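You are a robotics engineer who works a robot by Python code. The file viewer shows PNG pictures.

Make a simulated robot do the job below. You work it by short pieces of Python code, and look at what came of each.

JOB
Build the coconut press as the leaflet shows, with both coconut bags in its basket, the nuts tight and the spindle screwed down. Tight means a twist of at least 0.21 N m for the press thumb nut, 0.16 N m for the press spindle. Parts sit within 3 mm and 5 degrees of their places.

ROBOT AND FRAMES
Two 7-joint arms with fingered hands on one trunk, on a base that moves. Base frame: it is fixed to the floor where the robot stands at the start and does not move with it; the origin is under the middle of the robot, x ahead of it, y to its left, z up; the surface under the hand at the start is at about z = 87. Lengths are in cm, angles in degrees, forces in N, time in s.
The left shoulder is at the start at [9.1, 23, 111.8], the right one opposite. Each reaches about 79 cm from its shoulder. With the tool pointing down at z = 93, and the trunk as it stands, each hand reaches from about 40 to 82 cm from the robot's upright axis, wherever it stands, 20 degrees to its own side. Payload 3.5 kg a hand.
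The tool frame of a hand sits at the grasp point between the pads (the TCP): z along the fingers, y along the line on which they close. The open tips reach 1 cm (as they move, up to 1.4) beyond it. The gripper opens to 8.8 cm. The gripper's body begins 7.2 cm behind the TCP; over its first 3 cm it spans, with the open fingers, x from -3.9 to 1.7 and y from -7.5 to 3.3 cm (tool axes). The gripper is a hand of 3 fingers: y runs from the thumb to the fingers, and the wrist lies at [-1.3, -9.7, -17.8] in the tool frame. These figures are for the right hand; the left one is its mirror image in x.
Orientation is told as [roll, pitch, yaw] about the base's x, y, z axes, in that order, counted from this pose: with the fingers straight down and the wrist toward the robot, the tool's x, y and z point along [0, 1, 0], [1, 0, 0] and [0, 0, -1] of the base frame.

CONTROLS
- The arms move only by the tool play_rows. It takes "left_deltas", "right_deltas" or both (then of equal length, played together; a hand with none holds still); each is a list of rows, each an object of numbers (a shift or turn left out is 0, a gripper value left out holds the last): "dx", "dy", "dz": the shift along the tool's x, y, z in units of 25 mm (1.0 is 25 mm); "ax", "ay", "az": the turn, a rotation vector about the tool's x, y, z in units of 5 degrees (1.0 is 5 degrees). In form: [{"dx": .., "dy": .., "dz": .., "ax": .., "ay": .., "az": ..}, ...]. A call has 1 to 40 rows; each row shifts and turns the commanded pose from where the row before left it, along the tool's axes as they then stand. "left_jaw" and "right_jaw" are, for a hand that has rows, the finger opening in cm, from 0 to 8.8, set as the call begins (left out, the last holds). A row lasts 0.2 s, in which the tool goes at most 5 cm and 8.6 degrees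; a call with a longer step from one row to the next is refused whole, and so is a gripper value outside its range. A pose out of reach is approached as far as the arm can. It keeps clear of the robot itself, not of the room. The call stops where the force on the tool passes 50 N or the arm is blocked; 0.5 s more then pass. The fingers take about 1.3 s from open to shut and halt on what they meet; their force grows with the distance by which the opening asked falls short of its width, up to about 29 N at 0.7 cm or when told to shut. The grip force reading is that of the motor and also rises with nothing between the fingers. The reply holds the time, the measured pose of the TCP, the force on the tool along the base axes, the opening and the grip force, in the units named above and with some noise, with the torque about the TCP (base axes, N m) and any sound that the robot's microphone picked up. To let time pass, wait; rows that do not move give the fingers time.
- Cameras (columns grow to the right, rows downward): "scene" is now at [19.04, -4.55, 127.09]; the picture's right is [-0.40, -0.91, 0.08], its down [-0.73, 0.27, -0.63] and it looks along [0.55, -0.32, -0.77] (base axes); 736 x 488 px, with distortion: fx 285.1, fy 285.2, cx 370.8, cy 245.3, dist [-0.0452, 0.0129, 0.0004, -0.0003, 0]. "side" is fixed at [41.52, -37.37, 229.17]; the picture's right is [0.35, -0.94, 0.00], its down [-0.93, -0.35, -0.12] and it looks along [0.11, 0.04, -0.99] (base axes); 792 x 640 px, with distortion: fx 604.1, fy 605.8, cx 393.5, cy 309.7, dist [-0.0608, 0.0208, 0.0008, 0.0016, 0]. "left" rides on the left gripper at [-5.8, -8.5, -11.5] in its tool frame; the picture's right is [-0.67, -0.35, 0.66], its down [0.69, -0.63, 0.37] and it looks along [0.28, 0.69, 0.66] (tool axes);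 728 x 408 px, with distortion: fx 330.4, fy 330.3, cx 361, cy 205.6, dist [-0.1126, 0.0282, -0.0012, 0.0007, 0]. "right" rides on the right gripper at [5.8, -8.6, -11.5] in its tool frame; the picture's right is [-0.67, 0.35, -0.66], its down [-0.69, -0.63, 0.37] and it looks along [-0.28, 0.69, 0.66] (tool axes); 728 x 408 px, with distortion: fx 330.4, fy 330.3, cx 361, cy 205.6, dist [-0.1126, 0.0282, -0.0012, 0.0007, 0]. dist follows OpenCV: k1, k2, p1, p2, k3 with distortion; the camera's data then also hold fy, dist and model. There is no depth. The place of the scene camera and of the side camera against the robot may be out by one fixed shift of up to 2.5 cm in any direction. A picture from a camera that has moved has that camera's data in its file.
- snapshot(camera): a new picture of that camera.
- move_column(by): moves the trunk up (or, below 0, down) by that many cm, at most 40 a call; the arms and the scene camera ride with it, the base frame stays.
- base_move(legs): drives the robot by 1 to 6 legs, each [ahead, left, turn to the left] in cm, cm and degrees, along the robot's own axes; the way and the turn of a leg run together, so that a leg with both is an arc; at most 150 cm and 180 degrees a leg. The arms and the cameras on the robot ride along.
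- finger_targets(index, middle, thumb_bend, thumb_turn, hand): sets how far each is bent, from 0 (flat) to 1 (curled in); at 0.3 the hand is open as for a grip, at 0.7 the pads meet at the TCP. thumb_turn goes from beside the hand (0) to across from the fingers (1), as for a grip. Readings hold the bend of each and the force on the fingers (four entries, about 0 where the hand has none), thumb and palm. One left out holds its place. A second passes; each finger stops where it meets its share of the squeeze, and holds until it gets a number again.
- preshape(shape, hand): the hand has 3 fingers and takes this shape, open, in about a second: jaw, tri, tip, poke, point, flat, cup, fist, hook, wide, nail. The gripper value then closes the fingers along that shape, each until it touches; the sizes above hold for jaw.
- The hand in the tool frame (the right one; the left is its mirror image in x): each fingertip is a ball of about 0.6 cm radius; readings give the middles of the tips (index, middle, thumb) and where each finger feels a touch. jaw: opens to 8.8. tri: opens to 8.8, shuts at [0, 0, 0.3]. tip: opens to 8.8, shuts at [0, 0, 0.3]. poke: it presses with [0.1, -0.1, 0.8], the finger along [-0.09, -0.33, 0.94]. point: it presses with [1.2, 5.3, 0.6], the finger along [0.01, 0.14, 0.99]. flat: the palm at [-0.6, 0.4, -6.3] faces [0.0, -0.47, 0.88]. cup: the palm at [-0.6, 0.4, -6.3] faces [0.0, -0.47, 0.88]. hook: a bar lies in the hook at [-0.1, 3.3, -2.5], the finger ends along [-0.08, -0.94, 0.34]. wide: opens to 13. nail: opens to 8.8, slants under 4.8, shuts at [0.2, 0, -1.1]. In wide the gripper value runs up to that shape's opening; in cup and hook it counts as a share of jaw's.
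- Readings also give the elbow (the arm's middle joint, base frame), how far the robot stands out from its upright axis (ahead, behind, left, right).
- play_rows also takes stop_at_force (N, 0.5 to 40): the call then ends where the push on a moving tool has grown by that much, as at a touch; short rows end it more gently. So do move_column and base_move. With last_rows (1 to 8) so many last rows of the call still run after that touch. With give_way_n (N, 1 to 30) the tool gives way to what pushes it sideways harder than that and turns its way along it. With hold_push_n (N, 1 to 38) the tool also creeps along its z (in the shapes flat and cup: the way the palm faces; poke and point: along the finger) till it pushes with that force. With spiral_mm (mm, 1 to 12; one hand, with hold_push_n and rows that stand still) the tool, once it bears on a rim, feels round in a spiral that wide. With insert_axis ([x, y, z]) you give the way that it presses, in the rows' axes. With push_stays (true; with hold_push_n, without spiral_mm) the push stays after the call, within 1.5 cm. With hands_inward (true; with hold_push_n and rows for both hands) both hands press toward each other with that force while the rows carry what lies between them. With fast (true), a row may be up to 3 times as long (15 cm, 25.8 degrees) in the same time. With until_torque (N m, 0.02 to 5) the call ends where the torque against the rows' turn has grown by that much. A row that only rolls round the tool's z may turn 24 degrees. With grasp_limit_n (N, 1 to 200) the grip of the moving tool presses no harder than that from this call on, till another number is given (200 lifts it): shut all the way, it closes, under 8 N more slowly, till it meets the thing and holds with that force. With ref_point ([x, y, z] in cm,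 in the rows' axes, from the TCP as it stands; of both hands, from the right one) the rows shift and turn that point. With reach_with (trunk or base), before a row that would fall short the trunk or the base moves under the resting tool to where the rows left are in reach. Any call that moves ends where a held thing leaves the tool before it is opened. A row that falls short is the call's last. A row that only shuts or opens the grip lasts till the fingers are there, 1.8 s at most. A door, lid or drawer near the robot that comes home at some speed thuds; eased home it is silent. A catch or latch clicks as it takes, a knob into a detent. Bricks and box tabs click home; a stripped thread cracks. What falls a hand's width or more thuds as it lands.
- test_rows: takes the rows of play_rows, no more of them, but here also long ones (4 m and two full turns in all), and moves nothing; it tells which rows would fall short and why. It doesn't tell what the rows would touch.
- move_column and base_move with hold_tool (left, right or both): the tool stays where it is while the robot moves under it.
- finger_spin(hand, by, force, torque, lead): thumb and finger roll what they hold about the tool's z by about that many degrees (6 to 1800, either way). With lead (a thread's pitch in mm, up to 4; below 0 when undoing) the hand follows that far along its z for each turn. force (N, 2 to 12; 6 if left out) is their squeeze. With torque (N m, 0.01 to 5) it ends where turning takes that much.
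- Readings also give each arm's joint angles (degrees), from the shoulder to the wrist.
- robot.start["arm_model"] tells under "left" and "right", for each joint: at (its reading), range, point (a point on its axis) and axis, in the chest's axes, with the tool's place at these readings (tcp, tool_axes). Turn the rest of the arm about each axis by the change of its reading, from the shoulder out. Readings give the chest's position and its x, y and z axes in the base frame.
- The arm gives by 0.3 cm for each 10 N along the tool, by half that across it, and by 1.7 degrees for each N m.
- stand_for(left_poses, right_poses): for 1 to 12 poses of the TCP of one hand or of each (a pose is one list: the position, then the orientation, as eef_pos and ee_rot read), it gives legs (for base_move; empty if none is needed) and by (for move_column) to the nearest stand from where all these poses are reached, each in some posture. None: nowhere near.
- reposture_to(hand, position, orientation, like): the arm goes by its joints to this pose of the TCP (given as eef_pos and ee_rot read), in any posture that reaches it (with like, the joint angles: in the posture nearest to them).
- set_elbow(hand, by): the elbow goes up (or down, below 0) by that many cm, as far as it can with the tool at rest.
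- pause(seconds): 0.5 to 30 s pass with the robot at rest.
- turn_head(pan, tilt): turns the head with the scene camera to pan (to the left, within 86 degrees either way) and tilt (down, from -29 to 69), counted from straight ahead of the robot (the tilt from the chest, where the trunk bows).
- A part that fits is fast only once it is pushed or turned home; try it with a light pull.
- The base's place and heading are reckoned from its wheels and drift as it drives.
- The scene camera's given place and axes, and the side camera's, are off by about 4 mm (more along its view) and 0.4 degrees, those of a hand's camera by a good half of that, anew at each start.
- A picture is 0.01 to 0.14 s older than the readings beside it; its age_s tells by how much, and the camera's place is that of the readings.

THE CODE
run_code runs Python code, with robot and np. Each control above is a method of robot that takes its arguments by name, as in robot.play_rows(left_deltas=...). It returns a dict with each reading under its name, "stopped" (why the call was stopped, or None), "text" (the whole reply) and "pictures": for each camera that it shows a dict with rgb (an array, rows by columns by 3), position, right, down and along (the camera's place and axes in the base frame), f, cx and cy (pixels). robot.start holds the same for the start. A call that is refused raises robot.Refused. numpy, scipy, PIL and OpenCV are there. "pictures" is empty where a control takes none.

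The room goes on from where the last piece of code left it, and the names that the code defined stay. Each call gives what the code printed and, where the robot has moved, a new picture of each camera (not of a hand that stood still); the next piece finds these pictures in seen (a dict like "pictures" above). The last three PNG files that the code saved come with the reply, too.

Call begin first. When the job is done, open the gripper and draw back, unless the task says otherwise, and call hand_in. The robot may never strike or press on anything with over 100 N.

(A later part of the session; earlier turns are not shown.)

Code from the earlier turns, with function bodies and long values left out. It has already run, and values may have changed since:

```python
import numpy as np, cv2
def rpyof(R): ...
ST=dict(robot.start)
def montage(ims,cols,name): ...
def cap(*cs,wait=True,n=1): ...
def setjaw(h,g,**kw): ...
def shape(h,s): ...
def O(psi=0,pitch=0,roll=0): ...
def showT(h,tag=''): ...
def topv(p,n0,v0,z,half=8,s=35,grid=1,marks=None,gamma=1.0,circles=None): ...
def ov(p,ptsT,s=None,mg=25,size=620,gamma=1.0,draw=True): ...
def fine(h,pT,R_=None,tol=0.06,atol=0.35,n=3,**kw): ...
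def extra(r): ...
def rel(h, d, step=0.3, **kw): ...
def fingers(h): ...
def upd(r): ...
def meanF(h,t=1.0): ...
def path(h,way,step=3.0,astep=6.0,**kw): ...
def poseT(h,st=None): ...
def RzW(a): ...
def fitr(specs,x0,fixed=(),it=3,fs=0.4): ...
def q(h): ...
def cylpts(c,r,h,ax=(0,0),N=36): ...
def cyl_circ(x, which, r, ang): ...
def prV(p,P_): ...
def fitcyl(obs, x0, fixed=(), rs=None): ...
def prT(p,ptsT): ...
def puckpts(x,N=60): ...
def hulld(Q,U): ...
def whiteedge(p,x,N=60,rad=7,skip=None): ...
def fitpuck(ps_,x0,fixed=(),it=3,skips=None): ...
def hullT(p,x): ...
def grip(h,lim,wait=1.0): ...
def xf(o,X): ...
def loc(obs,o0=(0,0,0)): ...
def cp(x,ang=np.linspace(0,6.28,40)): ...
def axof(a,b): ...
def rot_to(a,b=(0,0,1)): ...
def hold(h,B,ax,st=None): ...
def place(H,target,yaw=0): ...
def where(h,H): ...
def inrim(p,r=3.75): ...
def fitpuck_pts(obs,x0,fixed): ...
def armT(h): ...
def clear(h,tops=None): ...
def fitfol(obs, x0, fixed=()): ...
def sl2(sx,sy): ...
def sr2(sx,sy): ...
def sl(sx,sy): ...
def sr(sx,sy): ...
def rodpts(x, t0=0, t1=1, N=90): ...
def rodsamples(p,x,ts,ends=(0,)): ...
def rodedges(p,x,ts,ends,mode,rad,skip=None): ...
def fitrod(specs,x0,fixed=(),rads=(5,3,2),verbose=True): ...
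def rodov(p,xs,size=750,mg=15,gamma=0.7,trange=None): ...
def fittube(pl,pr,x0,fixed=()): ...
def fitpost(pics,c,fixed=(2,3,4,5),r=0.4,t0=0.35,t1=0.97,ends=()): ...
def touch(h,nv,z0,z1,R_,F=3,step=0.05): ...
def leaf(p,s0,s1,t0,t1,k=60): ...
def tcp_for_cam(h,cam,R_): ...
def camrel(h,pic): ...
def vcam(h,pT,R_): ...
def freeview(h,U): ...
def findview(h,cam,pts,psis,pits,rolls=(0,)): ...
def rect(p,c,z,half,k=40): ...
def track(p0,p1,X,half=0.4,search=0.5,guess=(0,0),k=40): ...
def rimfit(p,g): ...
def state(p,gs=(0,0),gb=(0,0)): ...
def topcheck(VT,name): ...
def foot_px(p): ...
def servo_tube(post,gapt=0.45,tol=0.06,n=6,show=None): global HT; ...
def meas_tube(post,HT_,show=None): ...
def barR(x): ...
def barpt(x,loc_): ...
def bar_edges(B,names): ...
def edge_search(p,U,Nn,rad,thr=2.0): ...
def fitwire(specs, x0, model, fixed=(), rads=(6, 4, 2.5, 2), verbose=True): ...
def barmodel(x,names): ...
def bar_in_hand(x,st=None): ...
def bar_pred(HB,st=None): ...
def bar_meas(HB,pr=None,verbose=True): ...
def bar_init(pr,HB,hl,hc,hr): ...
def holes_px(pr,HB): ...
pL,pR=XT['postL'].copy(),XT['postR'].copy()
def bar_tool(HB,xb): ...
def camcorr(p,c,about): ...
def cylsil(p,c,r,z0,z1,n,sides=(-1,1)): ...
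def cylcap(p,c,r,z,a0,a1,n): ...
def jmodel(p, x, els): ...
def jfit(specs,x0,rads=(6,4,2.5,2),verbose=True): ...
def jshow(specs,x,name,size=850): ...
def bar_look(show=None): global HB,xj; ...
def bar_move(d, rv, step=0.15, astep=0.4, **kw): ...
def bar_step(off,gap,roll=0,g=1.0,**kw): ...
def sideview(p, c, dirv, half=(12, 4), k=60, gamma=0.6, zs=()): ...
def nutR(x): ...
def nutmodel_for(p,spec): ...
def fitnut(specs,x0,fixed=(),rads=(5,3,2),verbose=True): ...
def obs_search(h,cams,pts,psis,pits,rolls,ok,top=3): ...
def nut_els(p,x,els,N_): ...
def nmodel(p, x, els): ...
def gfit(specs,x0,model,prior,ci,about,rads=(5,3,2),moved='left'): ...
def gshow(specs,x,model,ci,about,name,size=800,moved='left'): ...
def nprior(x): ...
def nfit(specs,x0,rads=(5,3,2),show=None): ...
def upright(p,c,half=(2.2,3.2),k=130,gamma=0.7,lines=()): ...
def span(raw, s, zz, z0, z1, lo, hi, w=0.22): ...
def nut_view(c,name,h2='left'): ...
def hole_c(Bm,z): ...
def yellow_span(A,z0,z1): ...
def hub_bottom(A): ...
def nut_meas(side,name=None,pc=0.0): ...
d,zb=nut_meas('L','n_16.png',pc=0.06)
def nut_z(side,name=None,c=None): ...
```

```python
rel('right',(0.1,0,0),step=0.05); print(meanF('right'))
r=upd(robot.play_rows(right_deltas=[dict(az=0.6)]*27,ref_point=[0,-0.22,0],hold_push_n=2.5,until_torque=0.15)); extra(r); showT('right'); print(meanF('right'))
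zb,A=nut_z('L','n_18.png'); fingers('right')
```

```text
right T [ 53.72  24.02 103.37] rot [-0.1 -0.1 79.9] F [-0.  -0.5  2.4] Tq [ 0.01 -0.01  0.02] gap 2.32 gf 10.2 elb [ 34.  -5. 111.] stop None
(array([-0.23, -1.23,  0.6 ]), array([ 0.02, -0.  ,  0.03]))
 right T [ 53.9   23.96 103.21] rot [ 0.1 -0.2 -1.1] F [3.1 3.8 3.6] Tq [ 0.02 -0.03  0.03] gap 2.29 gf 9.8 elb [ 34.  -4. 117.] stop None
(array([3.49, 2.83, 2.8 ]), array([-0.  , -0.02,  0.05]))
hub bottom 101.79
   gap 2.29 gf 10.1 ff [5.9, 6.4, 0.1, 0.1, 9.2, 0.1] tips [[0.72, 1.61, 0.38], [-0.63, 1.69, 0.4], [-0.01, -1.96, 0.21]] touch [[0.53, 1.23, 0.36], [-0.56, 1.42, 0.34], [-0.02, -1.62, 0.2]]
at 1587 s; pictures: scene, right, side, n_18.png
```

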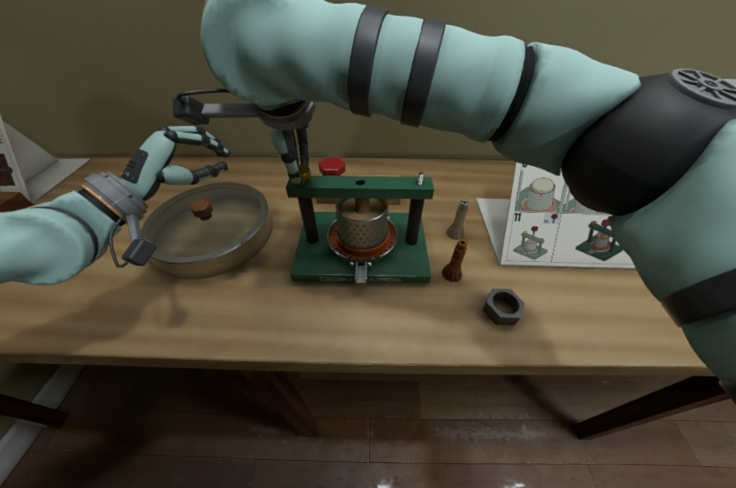

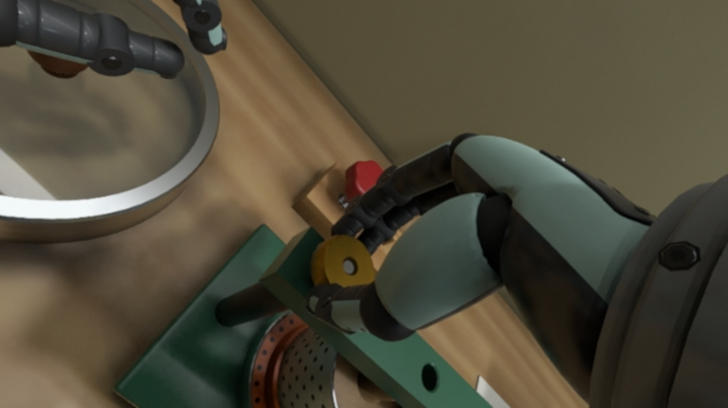

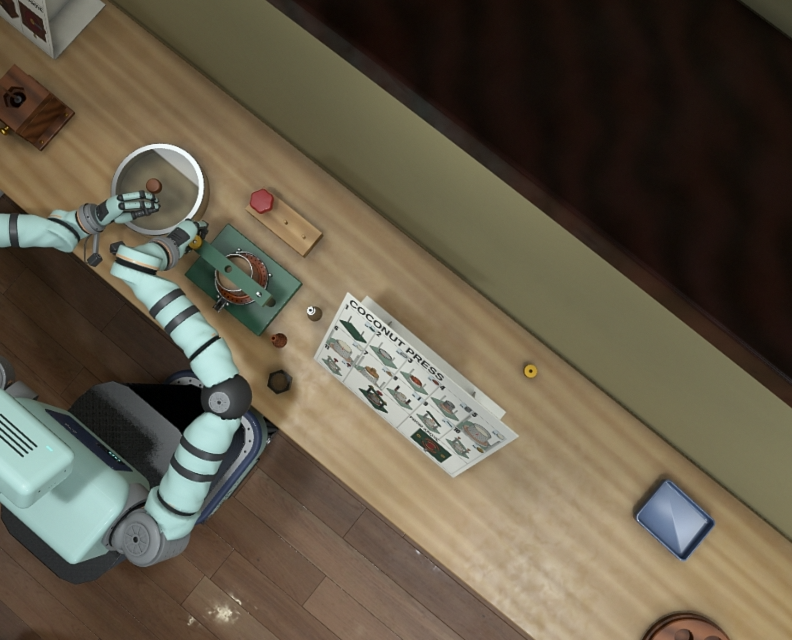

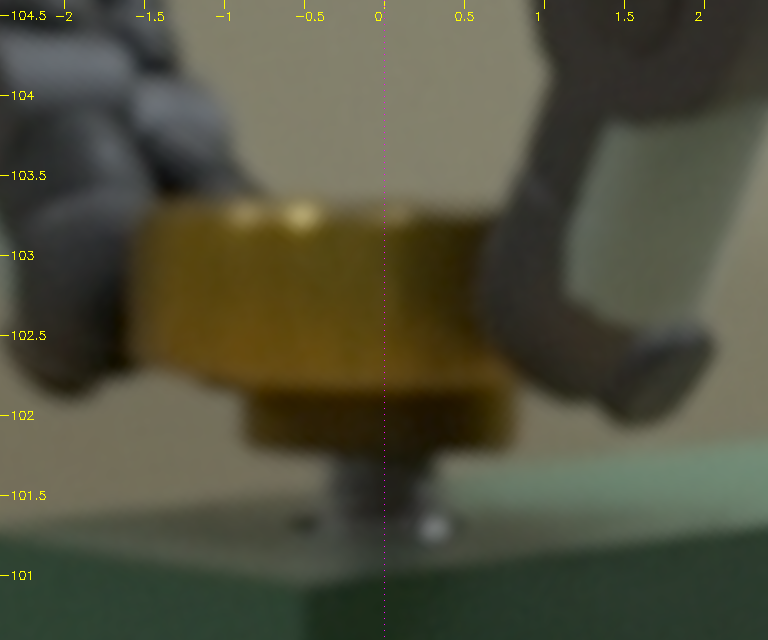

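```python
setjaw('right',4.6); upd(robot.pause(seconds=0.8)); fingers('right')
rel('right',(0,0,2.5),step=0.5)
path('right',[((53.8,23.92,105.8),O(25))],step=1,astep=4)
shape('right','tip'); setjaw('right',4.2)
def centre_on(c,ztop,z,R_,n=3,tol=0.07,dark=True):
    fine('right',(c[0],c[1],z),R_,step=0.5,tol=0.1,n=2,stop_at_force=6)
    for k in range(n):
        pr=cap('right',n=3)
        x=fitnut([(pr,[('top',-30,200)])],[c[0],c[1],ztop,0,0],fixed=(3,4),rads=(5,3,2))
        d=x[:3]-poseT('right',pr['st'])[0]; print('  nut-tcp',d.round(2))
        break
    return x,pr
x,pr=centre_on((53.8,23.92),103.45,103.3,O(25))
zb,A=nut_z('L')
montage([ov(pr,nutmodel_for(pr,None)(x,[('top',0,359)])[0],size=640,mg=25,gamma=0.7),A[0]],2,'n_19.png')
```

```text
gap 4.55 gf 0.0 ff [0.0, 0.0, 0.0, 0.0, 0.0, 0.0] tips [[0.7, 2.95, 0.31], [-0.65, 2.87, 0.39], [-0.06, -3.0, 0.39]] touch None
 right T [ 53.9   23.73 105.93] rot [ 0.  -0.1 -1.1] F [0.5 0.3 0.3] Tq [0.02 0.01 0.01] gap 4.55 gf 0.1 elb [ 33.  -4. 118.] stop None
 right T [ 53.73  23.94 105.6 ] rot [ 0.3 -0.1 24.9] F [ 1.2 -0.1  0.2] Tq [0.   0.   0.04] gap 4.55 gf 0.0 elb [ 34.  -7. 115.] stop None
 right T [ 53.78  23.92 103.34] rot [-0.2  0.1 25.2] F [0.7 0.2 1.1] Tq [-0.03  0.01  0.  ] gap 4.16 gf 0.1 elb [ 34.  -7. 114.] stop None
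wire [ 53.75  23.78 103.53   0.     0.  ] [25] med 0.11
  nut-tcp [-0.03 -0.15  0.18]
hub bottom 101.8
at 1599 s; pictures: scene, right, side, n_19.png
```

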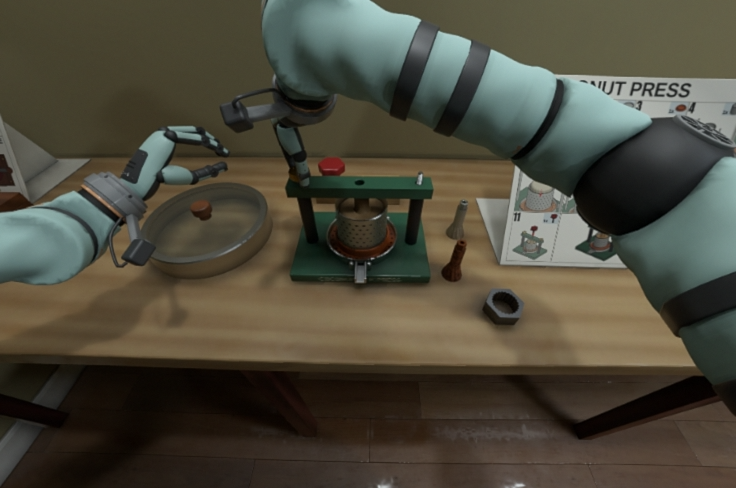

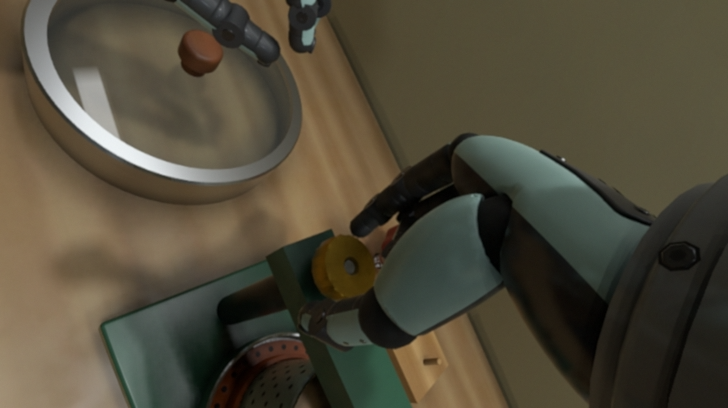

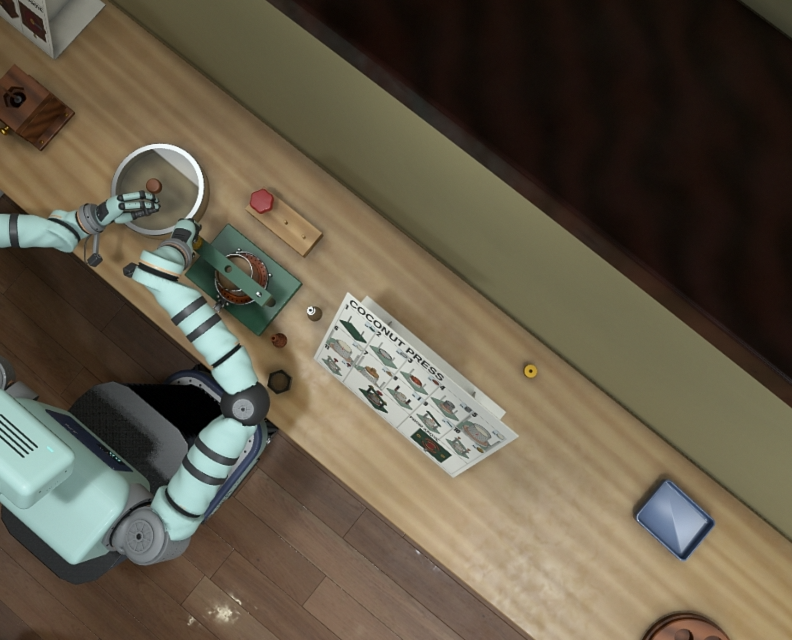

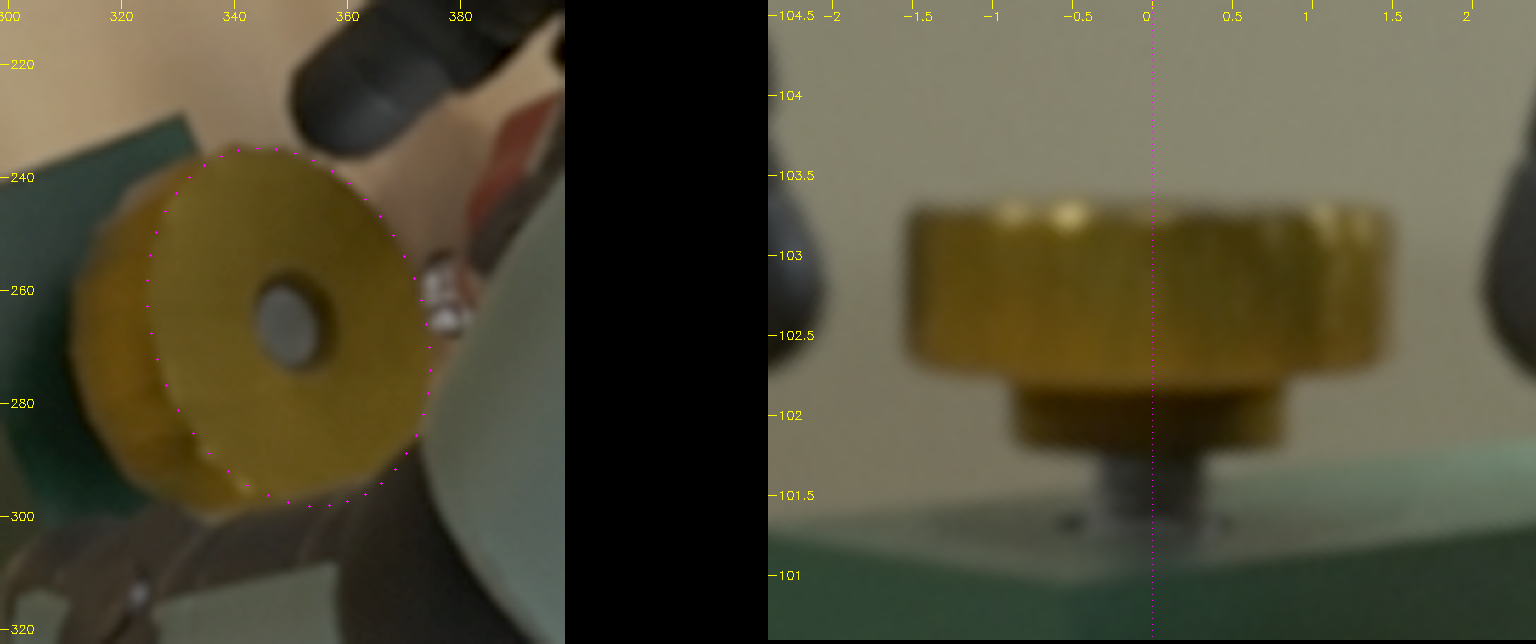

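```python
rel('right',(0,-0.1,0),step=0.05)
r=upd(robot.finger_spin(hand='right',by=360,force=6,torque=0.08,lead=1.25)); extra(r); showT('right'); fingers('right')
zb,A=nut_z('L','n_20.png')
```

```text
right T [ 53.81  23.84 103.35] rot [-0.2  0.1 25.2] F [ 0.2 -0.  -0.3] Tq [0.02 0.02 0.04] gap 4.16 gf 0.1 elb [ 34.  -7. 114.] stop None
  >> fingers rolled: 362.0 | strokes: 10
 right T [ 53.64  23.8  103.38] rot [-0.2  0.1 25.2] F [-0.1  0.3 -0.5] Tq [-0.02 -0.02  0.02] gap 2.82 gf 0.1 elb [ 34.  -7. 114.] stop None
   gap 2.82 gf 0.1 ff [0.0, 0.0, 0.0, 0.0, 0.0, 0.0] tips [[0.74, 2.22, 0.42], [-0.72, -0.33, -4.28], [-0.7, -2.18, 0.34]] touch None
hub bottom 101.62
at 1623 s; pictures: scene, right, side, n_20.png
```

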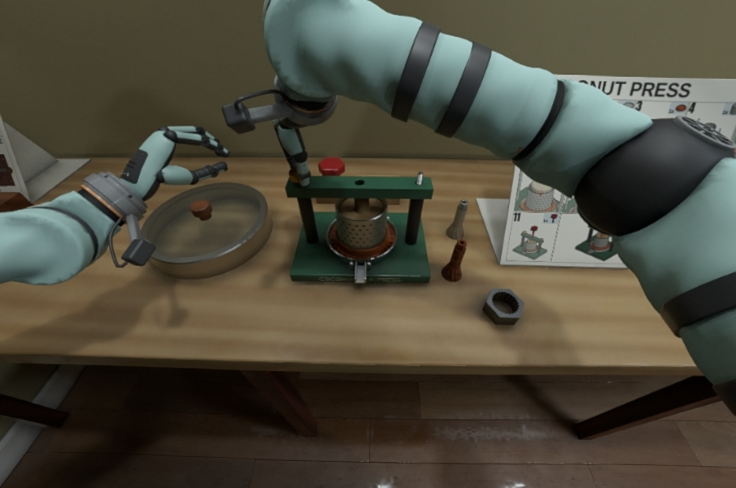

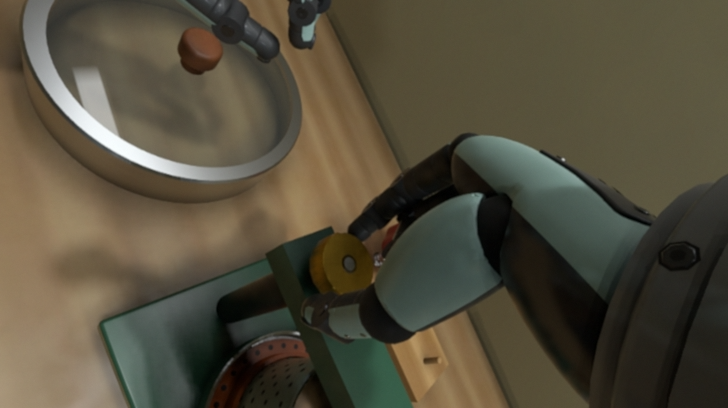

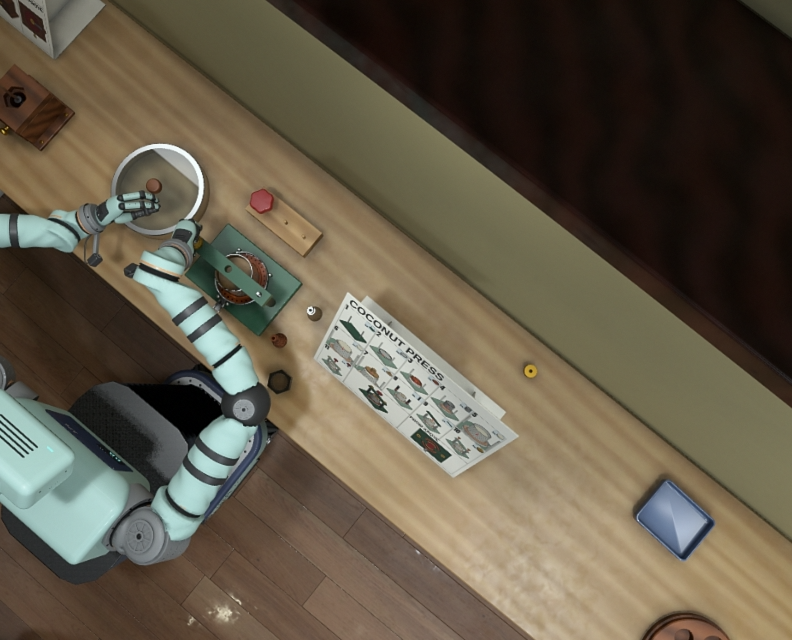

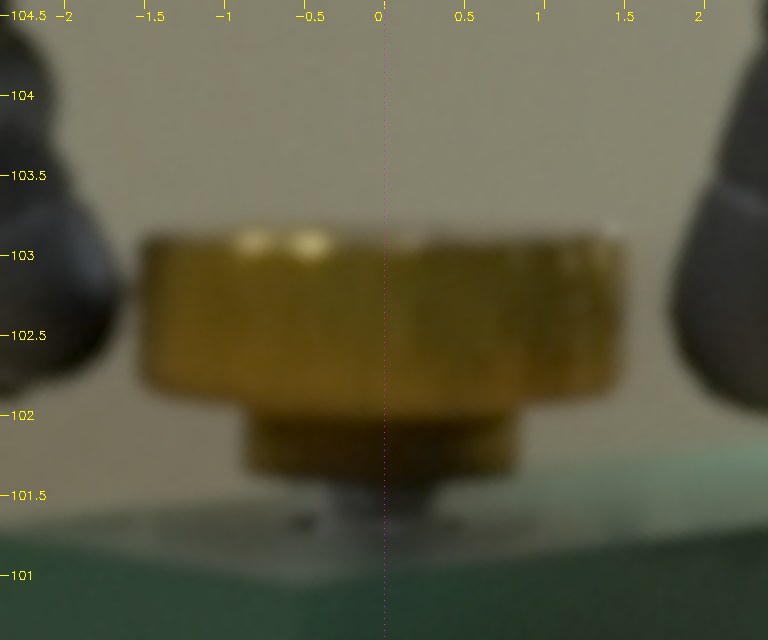

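```python
rel('right',(0,0,-0.1),step=0.05)
r=upd(robot.finger_spin(hand='right',by=900,force=6,torque=0.08,lead=1.75)); extra(r); showT('right'); fingers('right')
zb,A=nut_z('L','n_21.png')
```

```text
right T [ 53.78  23.78 103.28] rot [-0.2  0.1 25.2] F [ 0.3  0.5 -0.3] Tq [ 0.   -0.01  0.01] gap 3.47 gf 0.0 elb [ 34.  -7. 114.] stop None
  >> fingers rolled: 708.0 | strokes: 17 | stopped: the twist at the wrist rose to the torque asked for
 right T [ 53.81  23.83 102.9 ] rot [-0.2  0.1 25.2] F [-0.1  0.5  0.2] Tq [-0.03 -0.03  0.  ] gap 3.26 gf 0.1 elb [ 34.  -7. 114.] stop the twist at the wrist rose to the torque asked for
   gap 3.26 gf 0.1 ff [0.0, 0.0, 0.1, 0.0, 0.1, 0.1] tips [[-0.07, 2.39, 0.33], [-0.74, -0.25, -4.22], [0.04, -2.38, 0.28]] touch None
hub bottom 101.31
at 1661 s; pictures: scene, right, side, n_21.png
```

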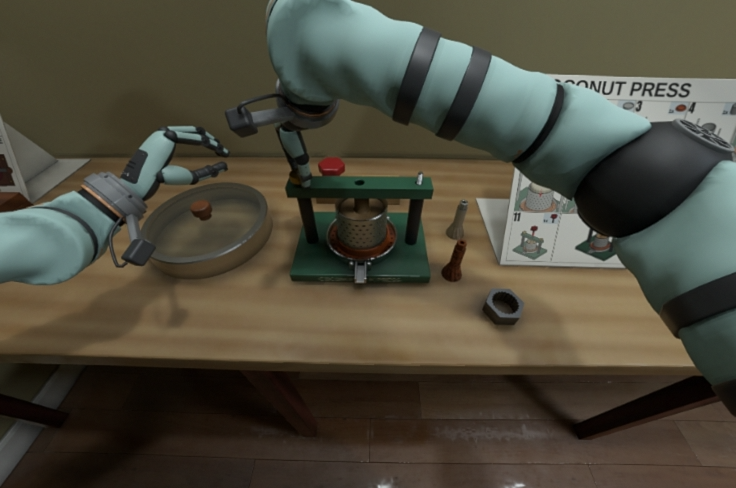

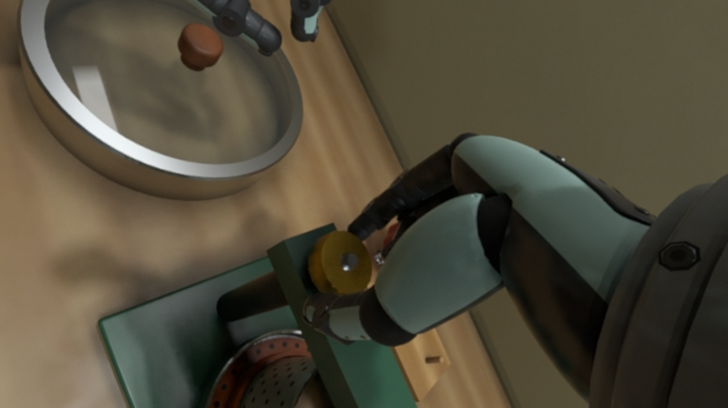

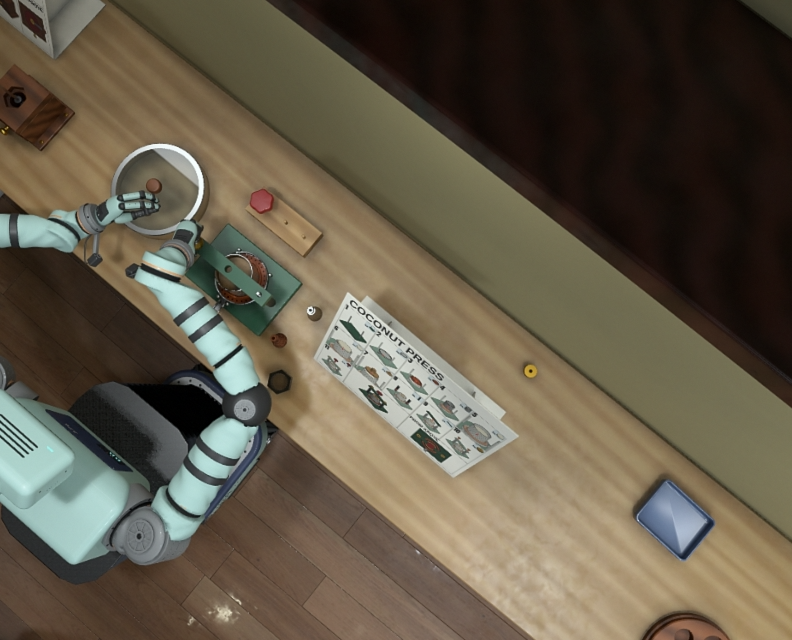

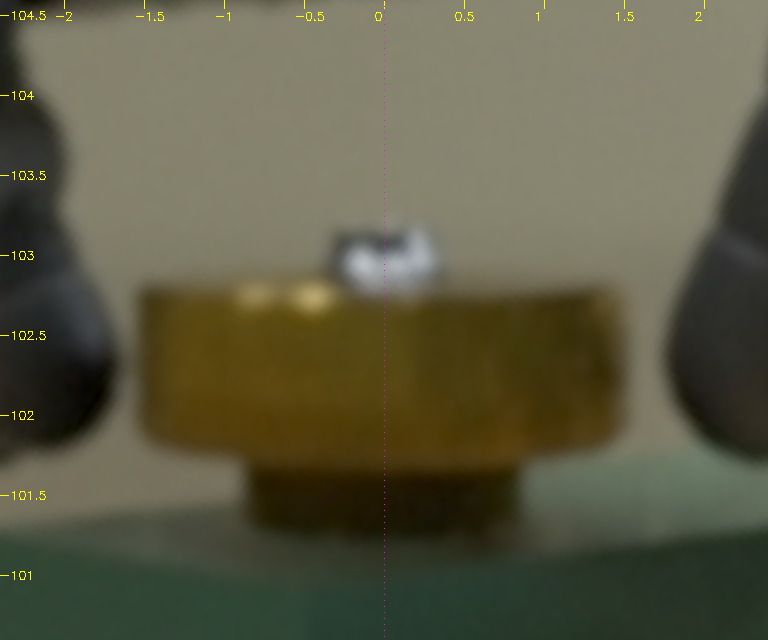

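```python
def meanT(h='right',n=4):
    Fs=[];Ts=[]
    for i in range(n):
        f,t=meanF(h,0.5); Fs.append(f);Ts.append(t)
    return np.mean(Fs,0),np.mean(Ts,0)
def tighten(target,maxdeg=40,step=2.0,ref=(0,0,0),t0=0,h='right'):
    a=0; log=[]
    while a<maxdeg:
        s=step if not log or log[-1][1]<target-0.07 else step/2
        r=upd(robot.play_rows(**{h+'_deltas':[dict(az=s/10)]*2},ref_point=list(ref))); a+=s
        if r['stopped'] or 'sound' in r['text'] or 'crack' in r['text']: extra(r)
        F,Tq=meanT(h,3 if not log or log[-1][1]<target-0.1 else 6); log.append((a,Tq[2]-t0))
        print('  %.1f deg  Tz %.3f  F'%(a,Tq[2]-t0),F.round(1),'gap',ST[h+'_finger_gap'])
        if Tq[2]-t0>=target or r['stopped'] or np.linalg.norm(F[:2])>9: break
    return log
setjaw('right',4.4); rel('right',(0,0,2.5),step=0.5)
shape('right','tri'); setjaw('right',4.3)
fine('right',(53.78,23.84,102.92),O(30),step=0.5,tol=0.1,n=2,stop_at_force=6)
F0,T0_=meanT(n=8); print('zero',F0.round(2),T0_.round(3))
grip('right',24); print(meanT(n=4))
log=tighten(0.27,maxdeg=24,t0=T0_[2])
```

```text
right T [ 53.76  23.77 105.38] rot [-0.2  0.1 25.2] F [ 0.1 -0.1  0.2] Tq [ 0.02 -0.03 -0.01] gap 4.33 gf 0.1 elb [ 34.  -7. 115.] stop None
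 right T [ 53.82  23.87 102.85] rot [ 0.   0.2 30.1] F [ 0.  -0.1 -0.1] Tq [ 0.01 -0.01  0.  ] gap 4.27 gf 0.0 elb [ 34.  -7. 113.] stop None
zero [-0.07  0.04  0.21] [ 0.01 -0.01 -0.01]
 right T [ 53.78  23.85 102.84] rot [ 0.   0.2 30.2] F [-1.3 -2.  -0.5] Tq [-0.03 -0.02  0.04] gap 1.99 gf 24.3 elb [ 34.  -7. 113.] stop None
   gap 1.99 gf 24.3 ff [10.1, 10.2, 0.0, 0.0, 23.6, 0.1] tips [[0.84, 1.58, 0.34], [-0.87, 1.6, 0.26], [-0.06, -1.72, 0.23]] touch [[0.68, 1.29, 0.24], [-0.72, 1.26, 0.36], [0.03, -1.51, 0.19]]
(array([-0.75, -1.33, -0.08]), array([-0.  ,  0.01,  0.02]))
  2.0 deg  Tz 0.095  F [ 1.  -0.2 -0.4] gap 1.99
  4.0 deg  Tz 0.149  F [-1.7 -0.8  0.3] gap 1.95
  6.0 deg  Tz 0.135  F [ 1.4  0.6 -0.1] gap 2.04
  8.0 deg  Tz 0.099  F [ 1.1  1.  -0.3] gap 1.96
  10.0 deg  Tz 0.092  F [-2.   1.4 -0.1] gap 1.98
  12.0 deg  Tz 0.192  F [-2.1  2.5 -0.4] gap 1.98
  14.0 deg  Tz 0.184  F [ 1.3  0.3 -0.4] gap 1.98
  16.0 deg  Tz 0.185  F [ 3.   1.2 -0. ] gap 2.02
  18.0 deg  Tz 0.202  F [ 1.6  0.9 -0. ] gap 2.05
  19.0 deg  Tz 0.210  F [3.  2.5 0.1] gap 2.05
  20.0 deg  Tz 0.169  F [ 2.9  1.5 -0. ] gap 1.97
  22.0 deg  Tz 0.135  F [ 2.6 -0.  -0.3] gap 1.93
  24.0 deg  Tz 0.149  F [ 2.8  2.6 -0. ] gap 1.93
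at 1711 s; pictures: scene, right, side
```

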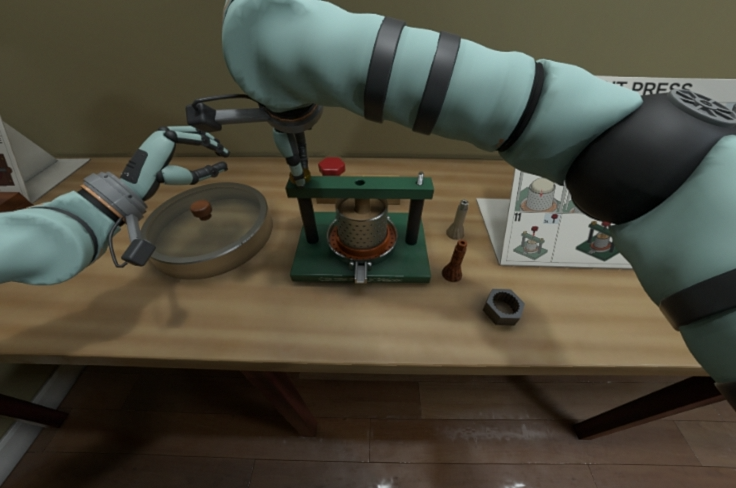

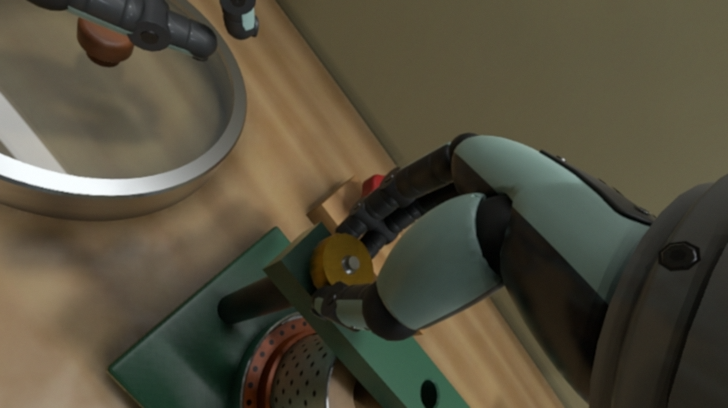

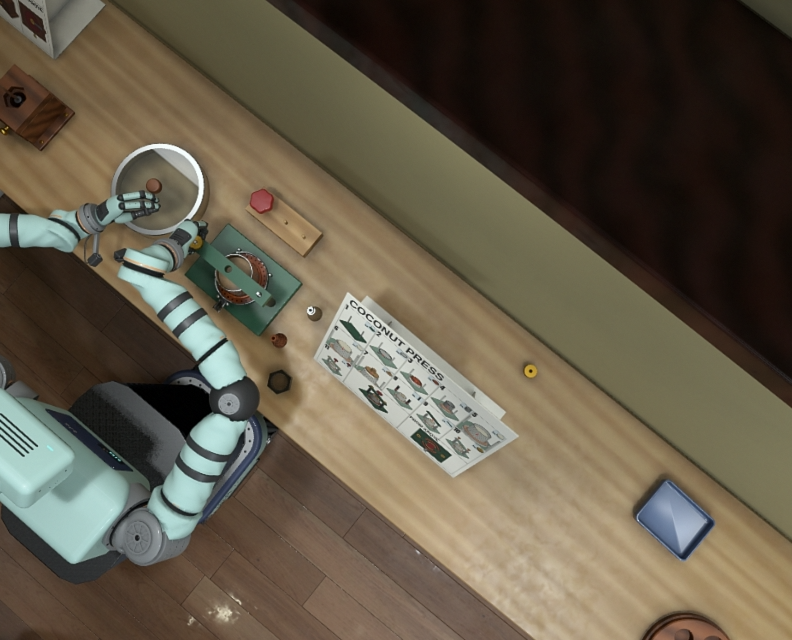

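```python
fingers('right'); showT('right'); print(meanT(n=8))
pr=cap('right',n=4); zb,A=nut_z('L')
montage([topv(pr,53.78,23.84,103.0,half=3.2,s=100,gamma=0.6),A[0]],2,'n_22.png')
```

```text
gap 1.93 gf 24.2 ff [13.4, 12.7, 0.1, 0.0, 22.3, 0.0] tips [[0.46, 1.73, 0.4], [-0.84, 1.56, 0.31], [-0.22, -1.87, 0.18]] touch [[0.48, 1.35, 0.31], [-0.68, 1.41, 0.23], [-0.14, -1.54, 0.18]]
 right T [ 53.68  23.94 102.88] rot [0.1 0.2 6.4] F [ 3.2  2.3 -0.6] Tq [ 0.03 -0.01  0.14] gap 1.93 gf 24.2 elb [ 34.  -5. 115.] stop None
(array([ 3.39,  0.75, -0.24]), array([-0.01, -0.03,  0.17]))
hub bottom 101.31
at 1716 s; pictures: scene, side, n_22.png
```

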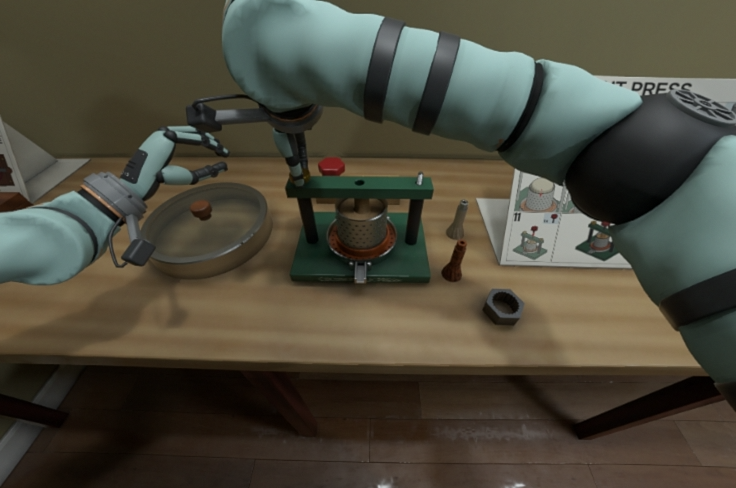

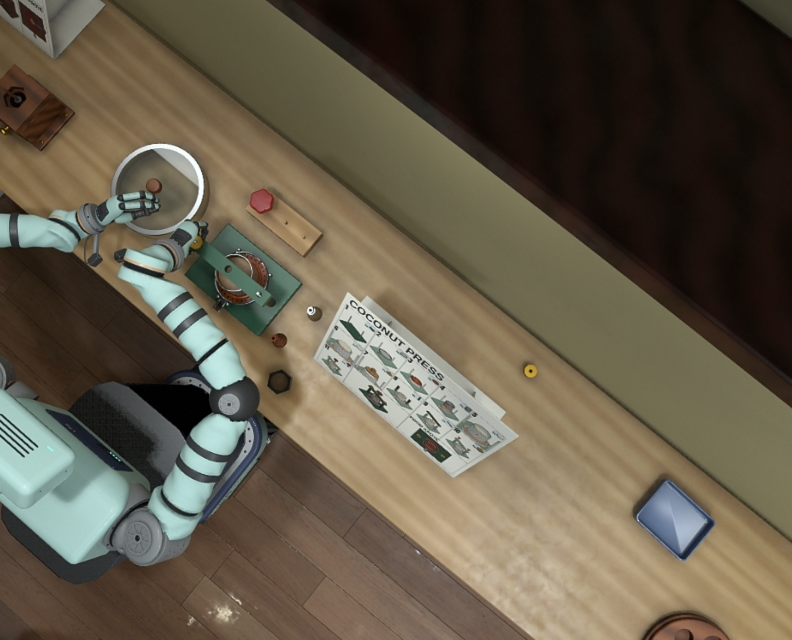

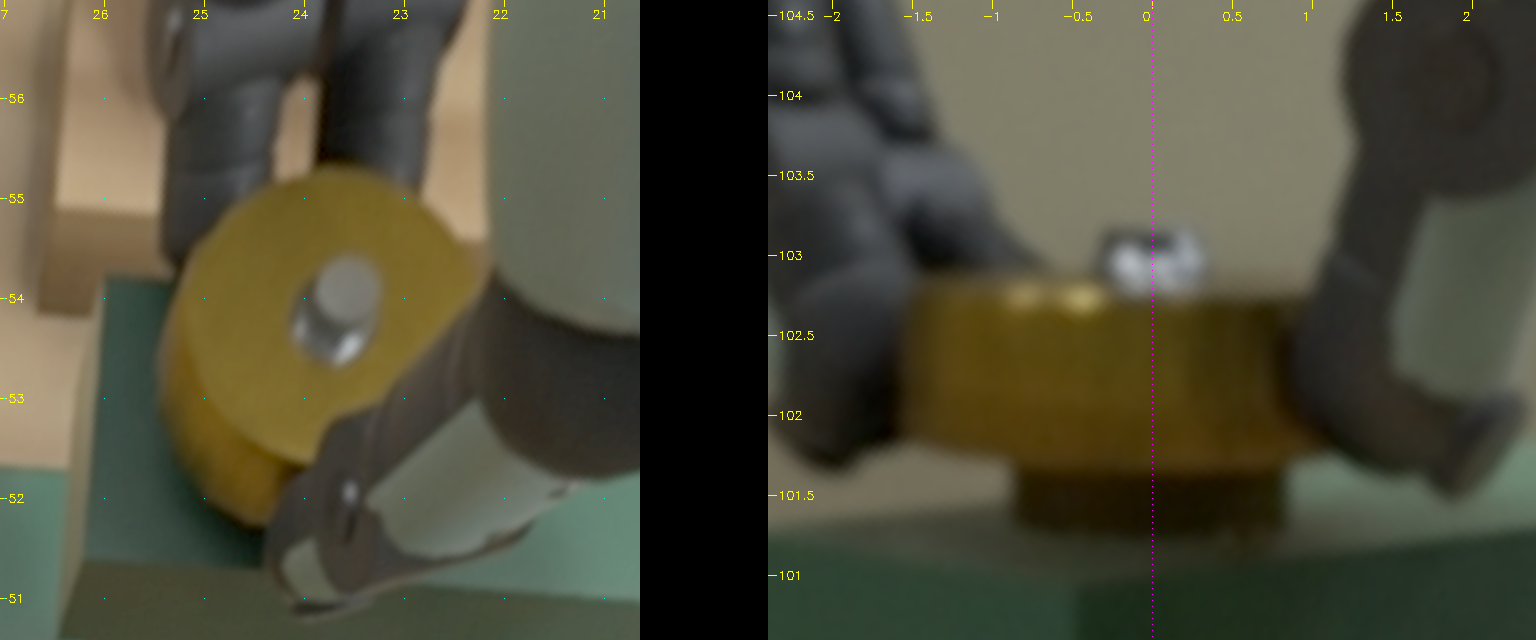

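```python
def stroke(c,z,psi0,deg,tq,force=28,rate=1.5,op=4.3):
    setjaw('right',op); upd(robot.pause(seconds=0.6))
    fine('right',(c[0],c[1],z),O(psi0),step=0.5,astep=4,tol=0.1,n=2)
    grip('right',force); F,T0s=meanT(n=4); print(' start',F.round(1),T0s.round(3))
    y0=rpyof(poseT('right')[1])[2]
    n=int(round(deg/rate))
    r=upd(robot.play_rows(right_deltas=[dict(az=rate/5)]*n,until_torque=tq)); extra(r); showT('right')
    F,Tq=meanT(n=6); print(' turned',round(y0-rpyof(poseT('right')[1])[2],1),'F',F.round(1),'T',Tq.round(3)); fingers('right'); return r
r=stroke((53.8,23.86),102.95,50,54,0.26)
```

```text
right T [ 53.76  24.01 103.05] rot [ 0.1  0.1 49.8] F [-0.3 -0.1  0.6] Tq [-0.04 -0.01  0.  ] gap 4.35 gf 0.1 elb [ 34.  -8. 111.] stop None
 right T [ 53.73  23.97 103.02] rot [ 0.1  0.1 49.8] F [-0.6 -1.1  0. ] Tq [ 0.    0.02 -0.08] gap 1.98 gf 28.0 elb [ 34.  -8. 111.] stop None
   gap 1.98 gf 28.0 ff [12.6, 12.7, 0.0, 0.0, 26.9, 0.0] tips [[0.73, 1.42, 0.27], [-0.73, 1.51, 0.34], [-0.01, -2.02, 0.1]] touch [[0.76, 1.23, 0.29], [-0.56, 1.33, 0.34], [-0.08, -1.58, 0.25]]
 start [-1.4 -1.1  0.3] [-0.03  0.01 -0.04]
  >> stopped in row 14 (right hand): the torque grew by the amount asked; the commanded pose is now the measured one
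 right T [ 53.99  23.85 102.92] rot [ 0.   0.1 31.6] F [ 2.  -3.2  1.3] Tq [0.02 0.02 0.12] gap 1.84 gf 27.8 elb [ 34.  -7. 113.] stop stopped in row 14 (right hand): the torque grew by the amount asked; the commanded pose is now the measured one
 turned 18.5 F [ 1.1 -3.1 -0.2] T [-0.01 -0.03  0.04]
   gap 1.76 gf 27.8 ff [13.3, 14.8, 0.1, 0.0, 27.1, 0.1] tips [[0.8, 1.47, 0.28], [-0.74, 1.5, 0.3], [0.16, -1.98, 0.25]] touch [[0.7, 1.16, 0.29], [-0.51, 1.24, 0.3], [0.18, -1.63, 0.19]]
at 1733 s; pictures: scene, right, side
```

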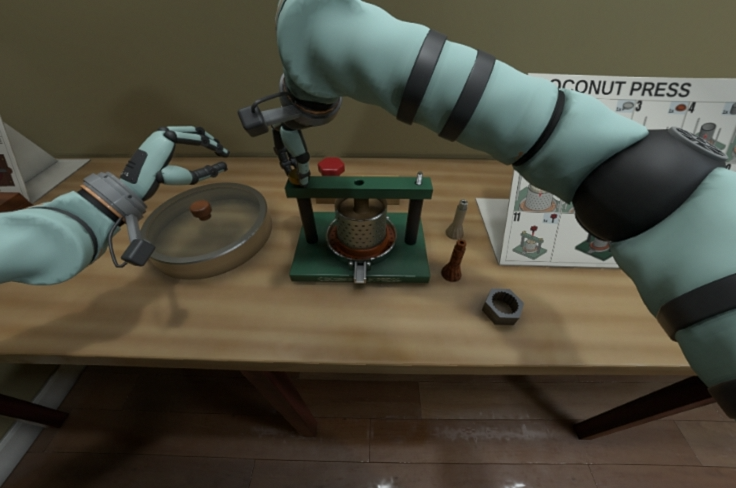

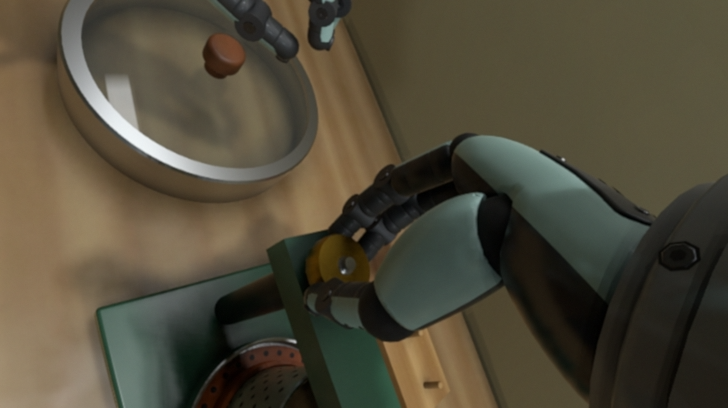

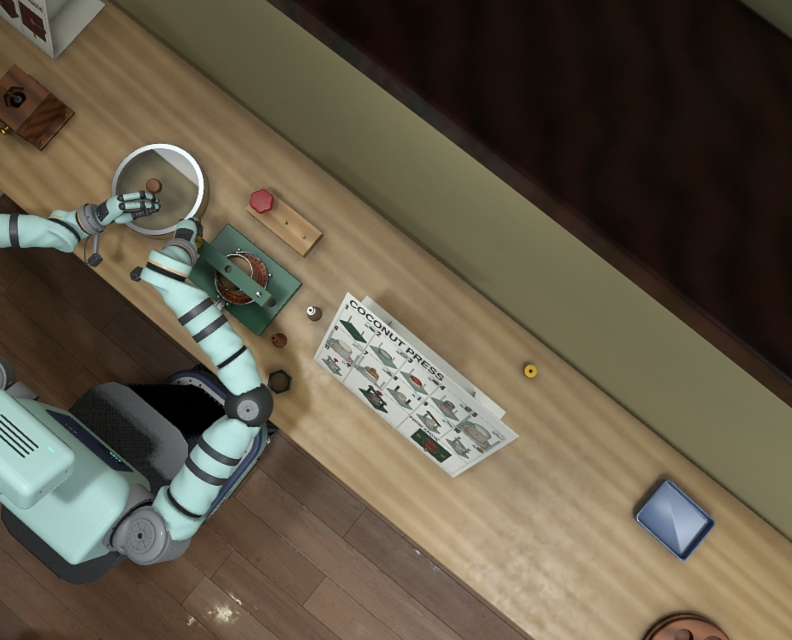

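```python
rel('right',(0.0,-0.08,0),step=0.05)
log=tighten(0.27,maxdeg=26,step=3.0,ref=(0,-0.2,0),t0=-0.005); fingers('right')
```

```text
right T [ 53.98  23.85 102.9 ] rot [-0.1  0.1 31.2] F [ 0.5 -2.5  1.3] Tq [-0.03 -0.01  0.  ] gap 1.76 gf 27.8 elb [ 34.  -8. 113.] stop None
  3.0 deg  Tz -0.008  F [ 1.  -0.1 -0.3] gap 1.75
  6.0 deg  Tz 0.102  F [-1.9 -0.8  0. ] gap 1.8
  9.0 deg  Tz 0.288  F [0.4 2.9 1.2] gap 1.84
   gap 1.84 gf 28.1 ff [22.5, 17.6, 0.1, 0.0, 29.3, 0.0] tips [[0.56, 1.46, 0.3], [-0.57, 1.64, 0.34], [-0.02, -1.97, 0.19]] touch [[0.38, 1.33, 0.3], [-0.43, 1.32, 0.22], [0.02, -1.71, 0.16]]
at 1740 s; pictures: scene, right, side
```

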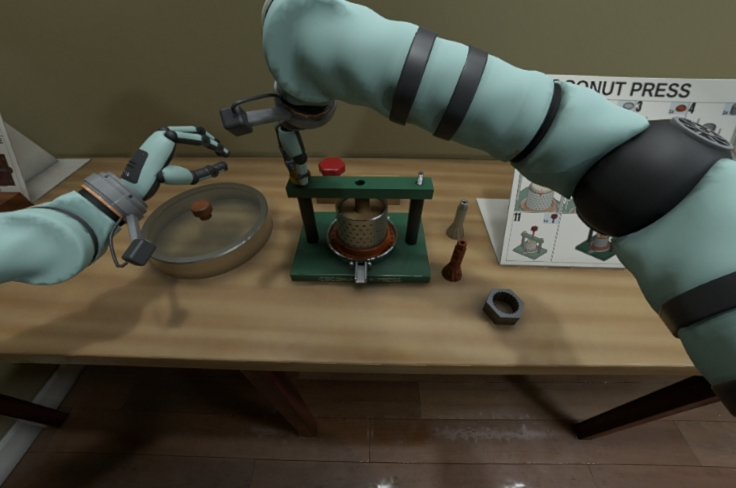

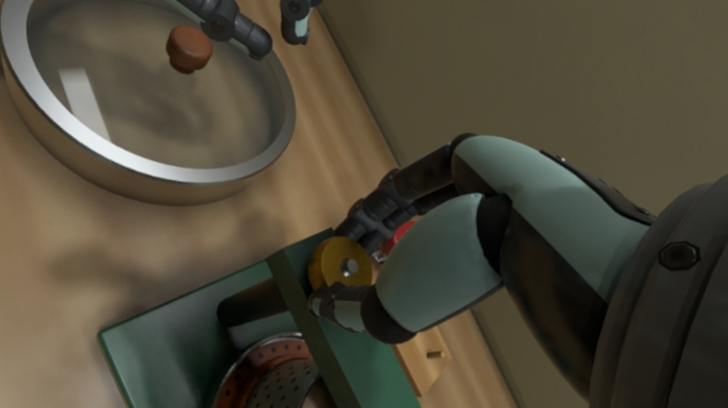

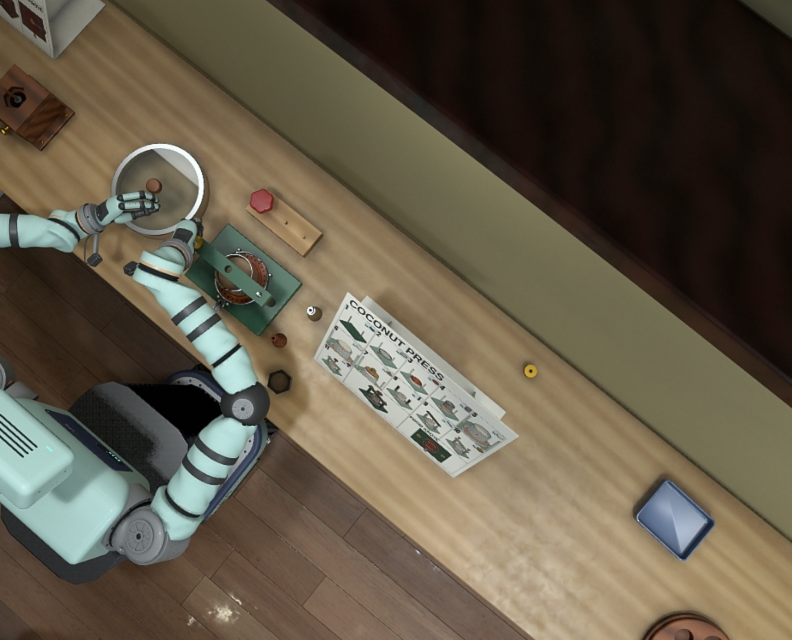

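```python
F,Tq=meanT(n=12); print(F.round(2),Tq.round(3))
zb,A=nut_z('L','n_23.png'); fingers('right')
```

```text
[ 0.88 -1.73  0.94] [ 0.02 -0.03  0.21]
hub bottom 101.31
   gap 1.84 gf 27.8 ff [14.7, 14.2, 0.0, 0.0, 27.3, 0.1] tips [[0.76, 1.43, 0.27], [-0.6, 1.53, 0.31], [0.1, -2.04, 0.2]] touch [[0.79, 1.23, 0.31], [-0.48, 1.28, 0.31], [0.09, -1.75, 0.14]]
at 1747 s; pictures: scene, side, n_23.png
```

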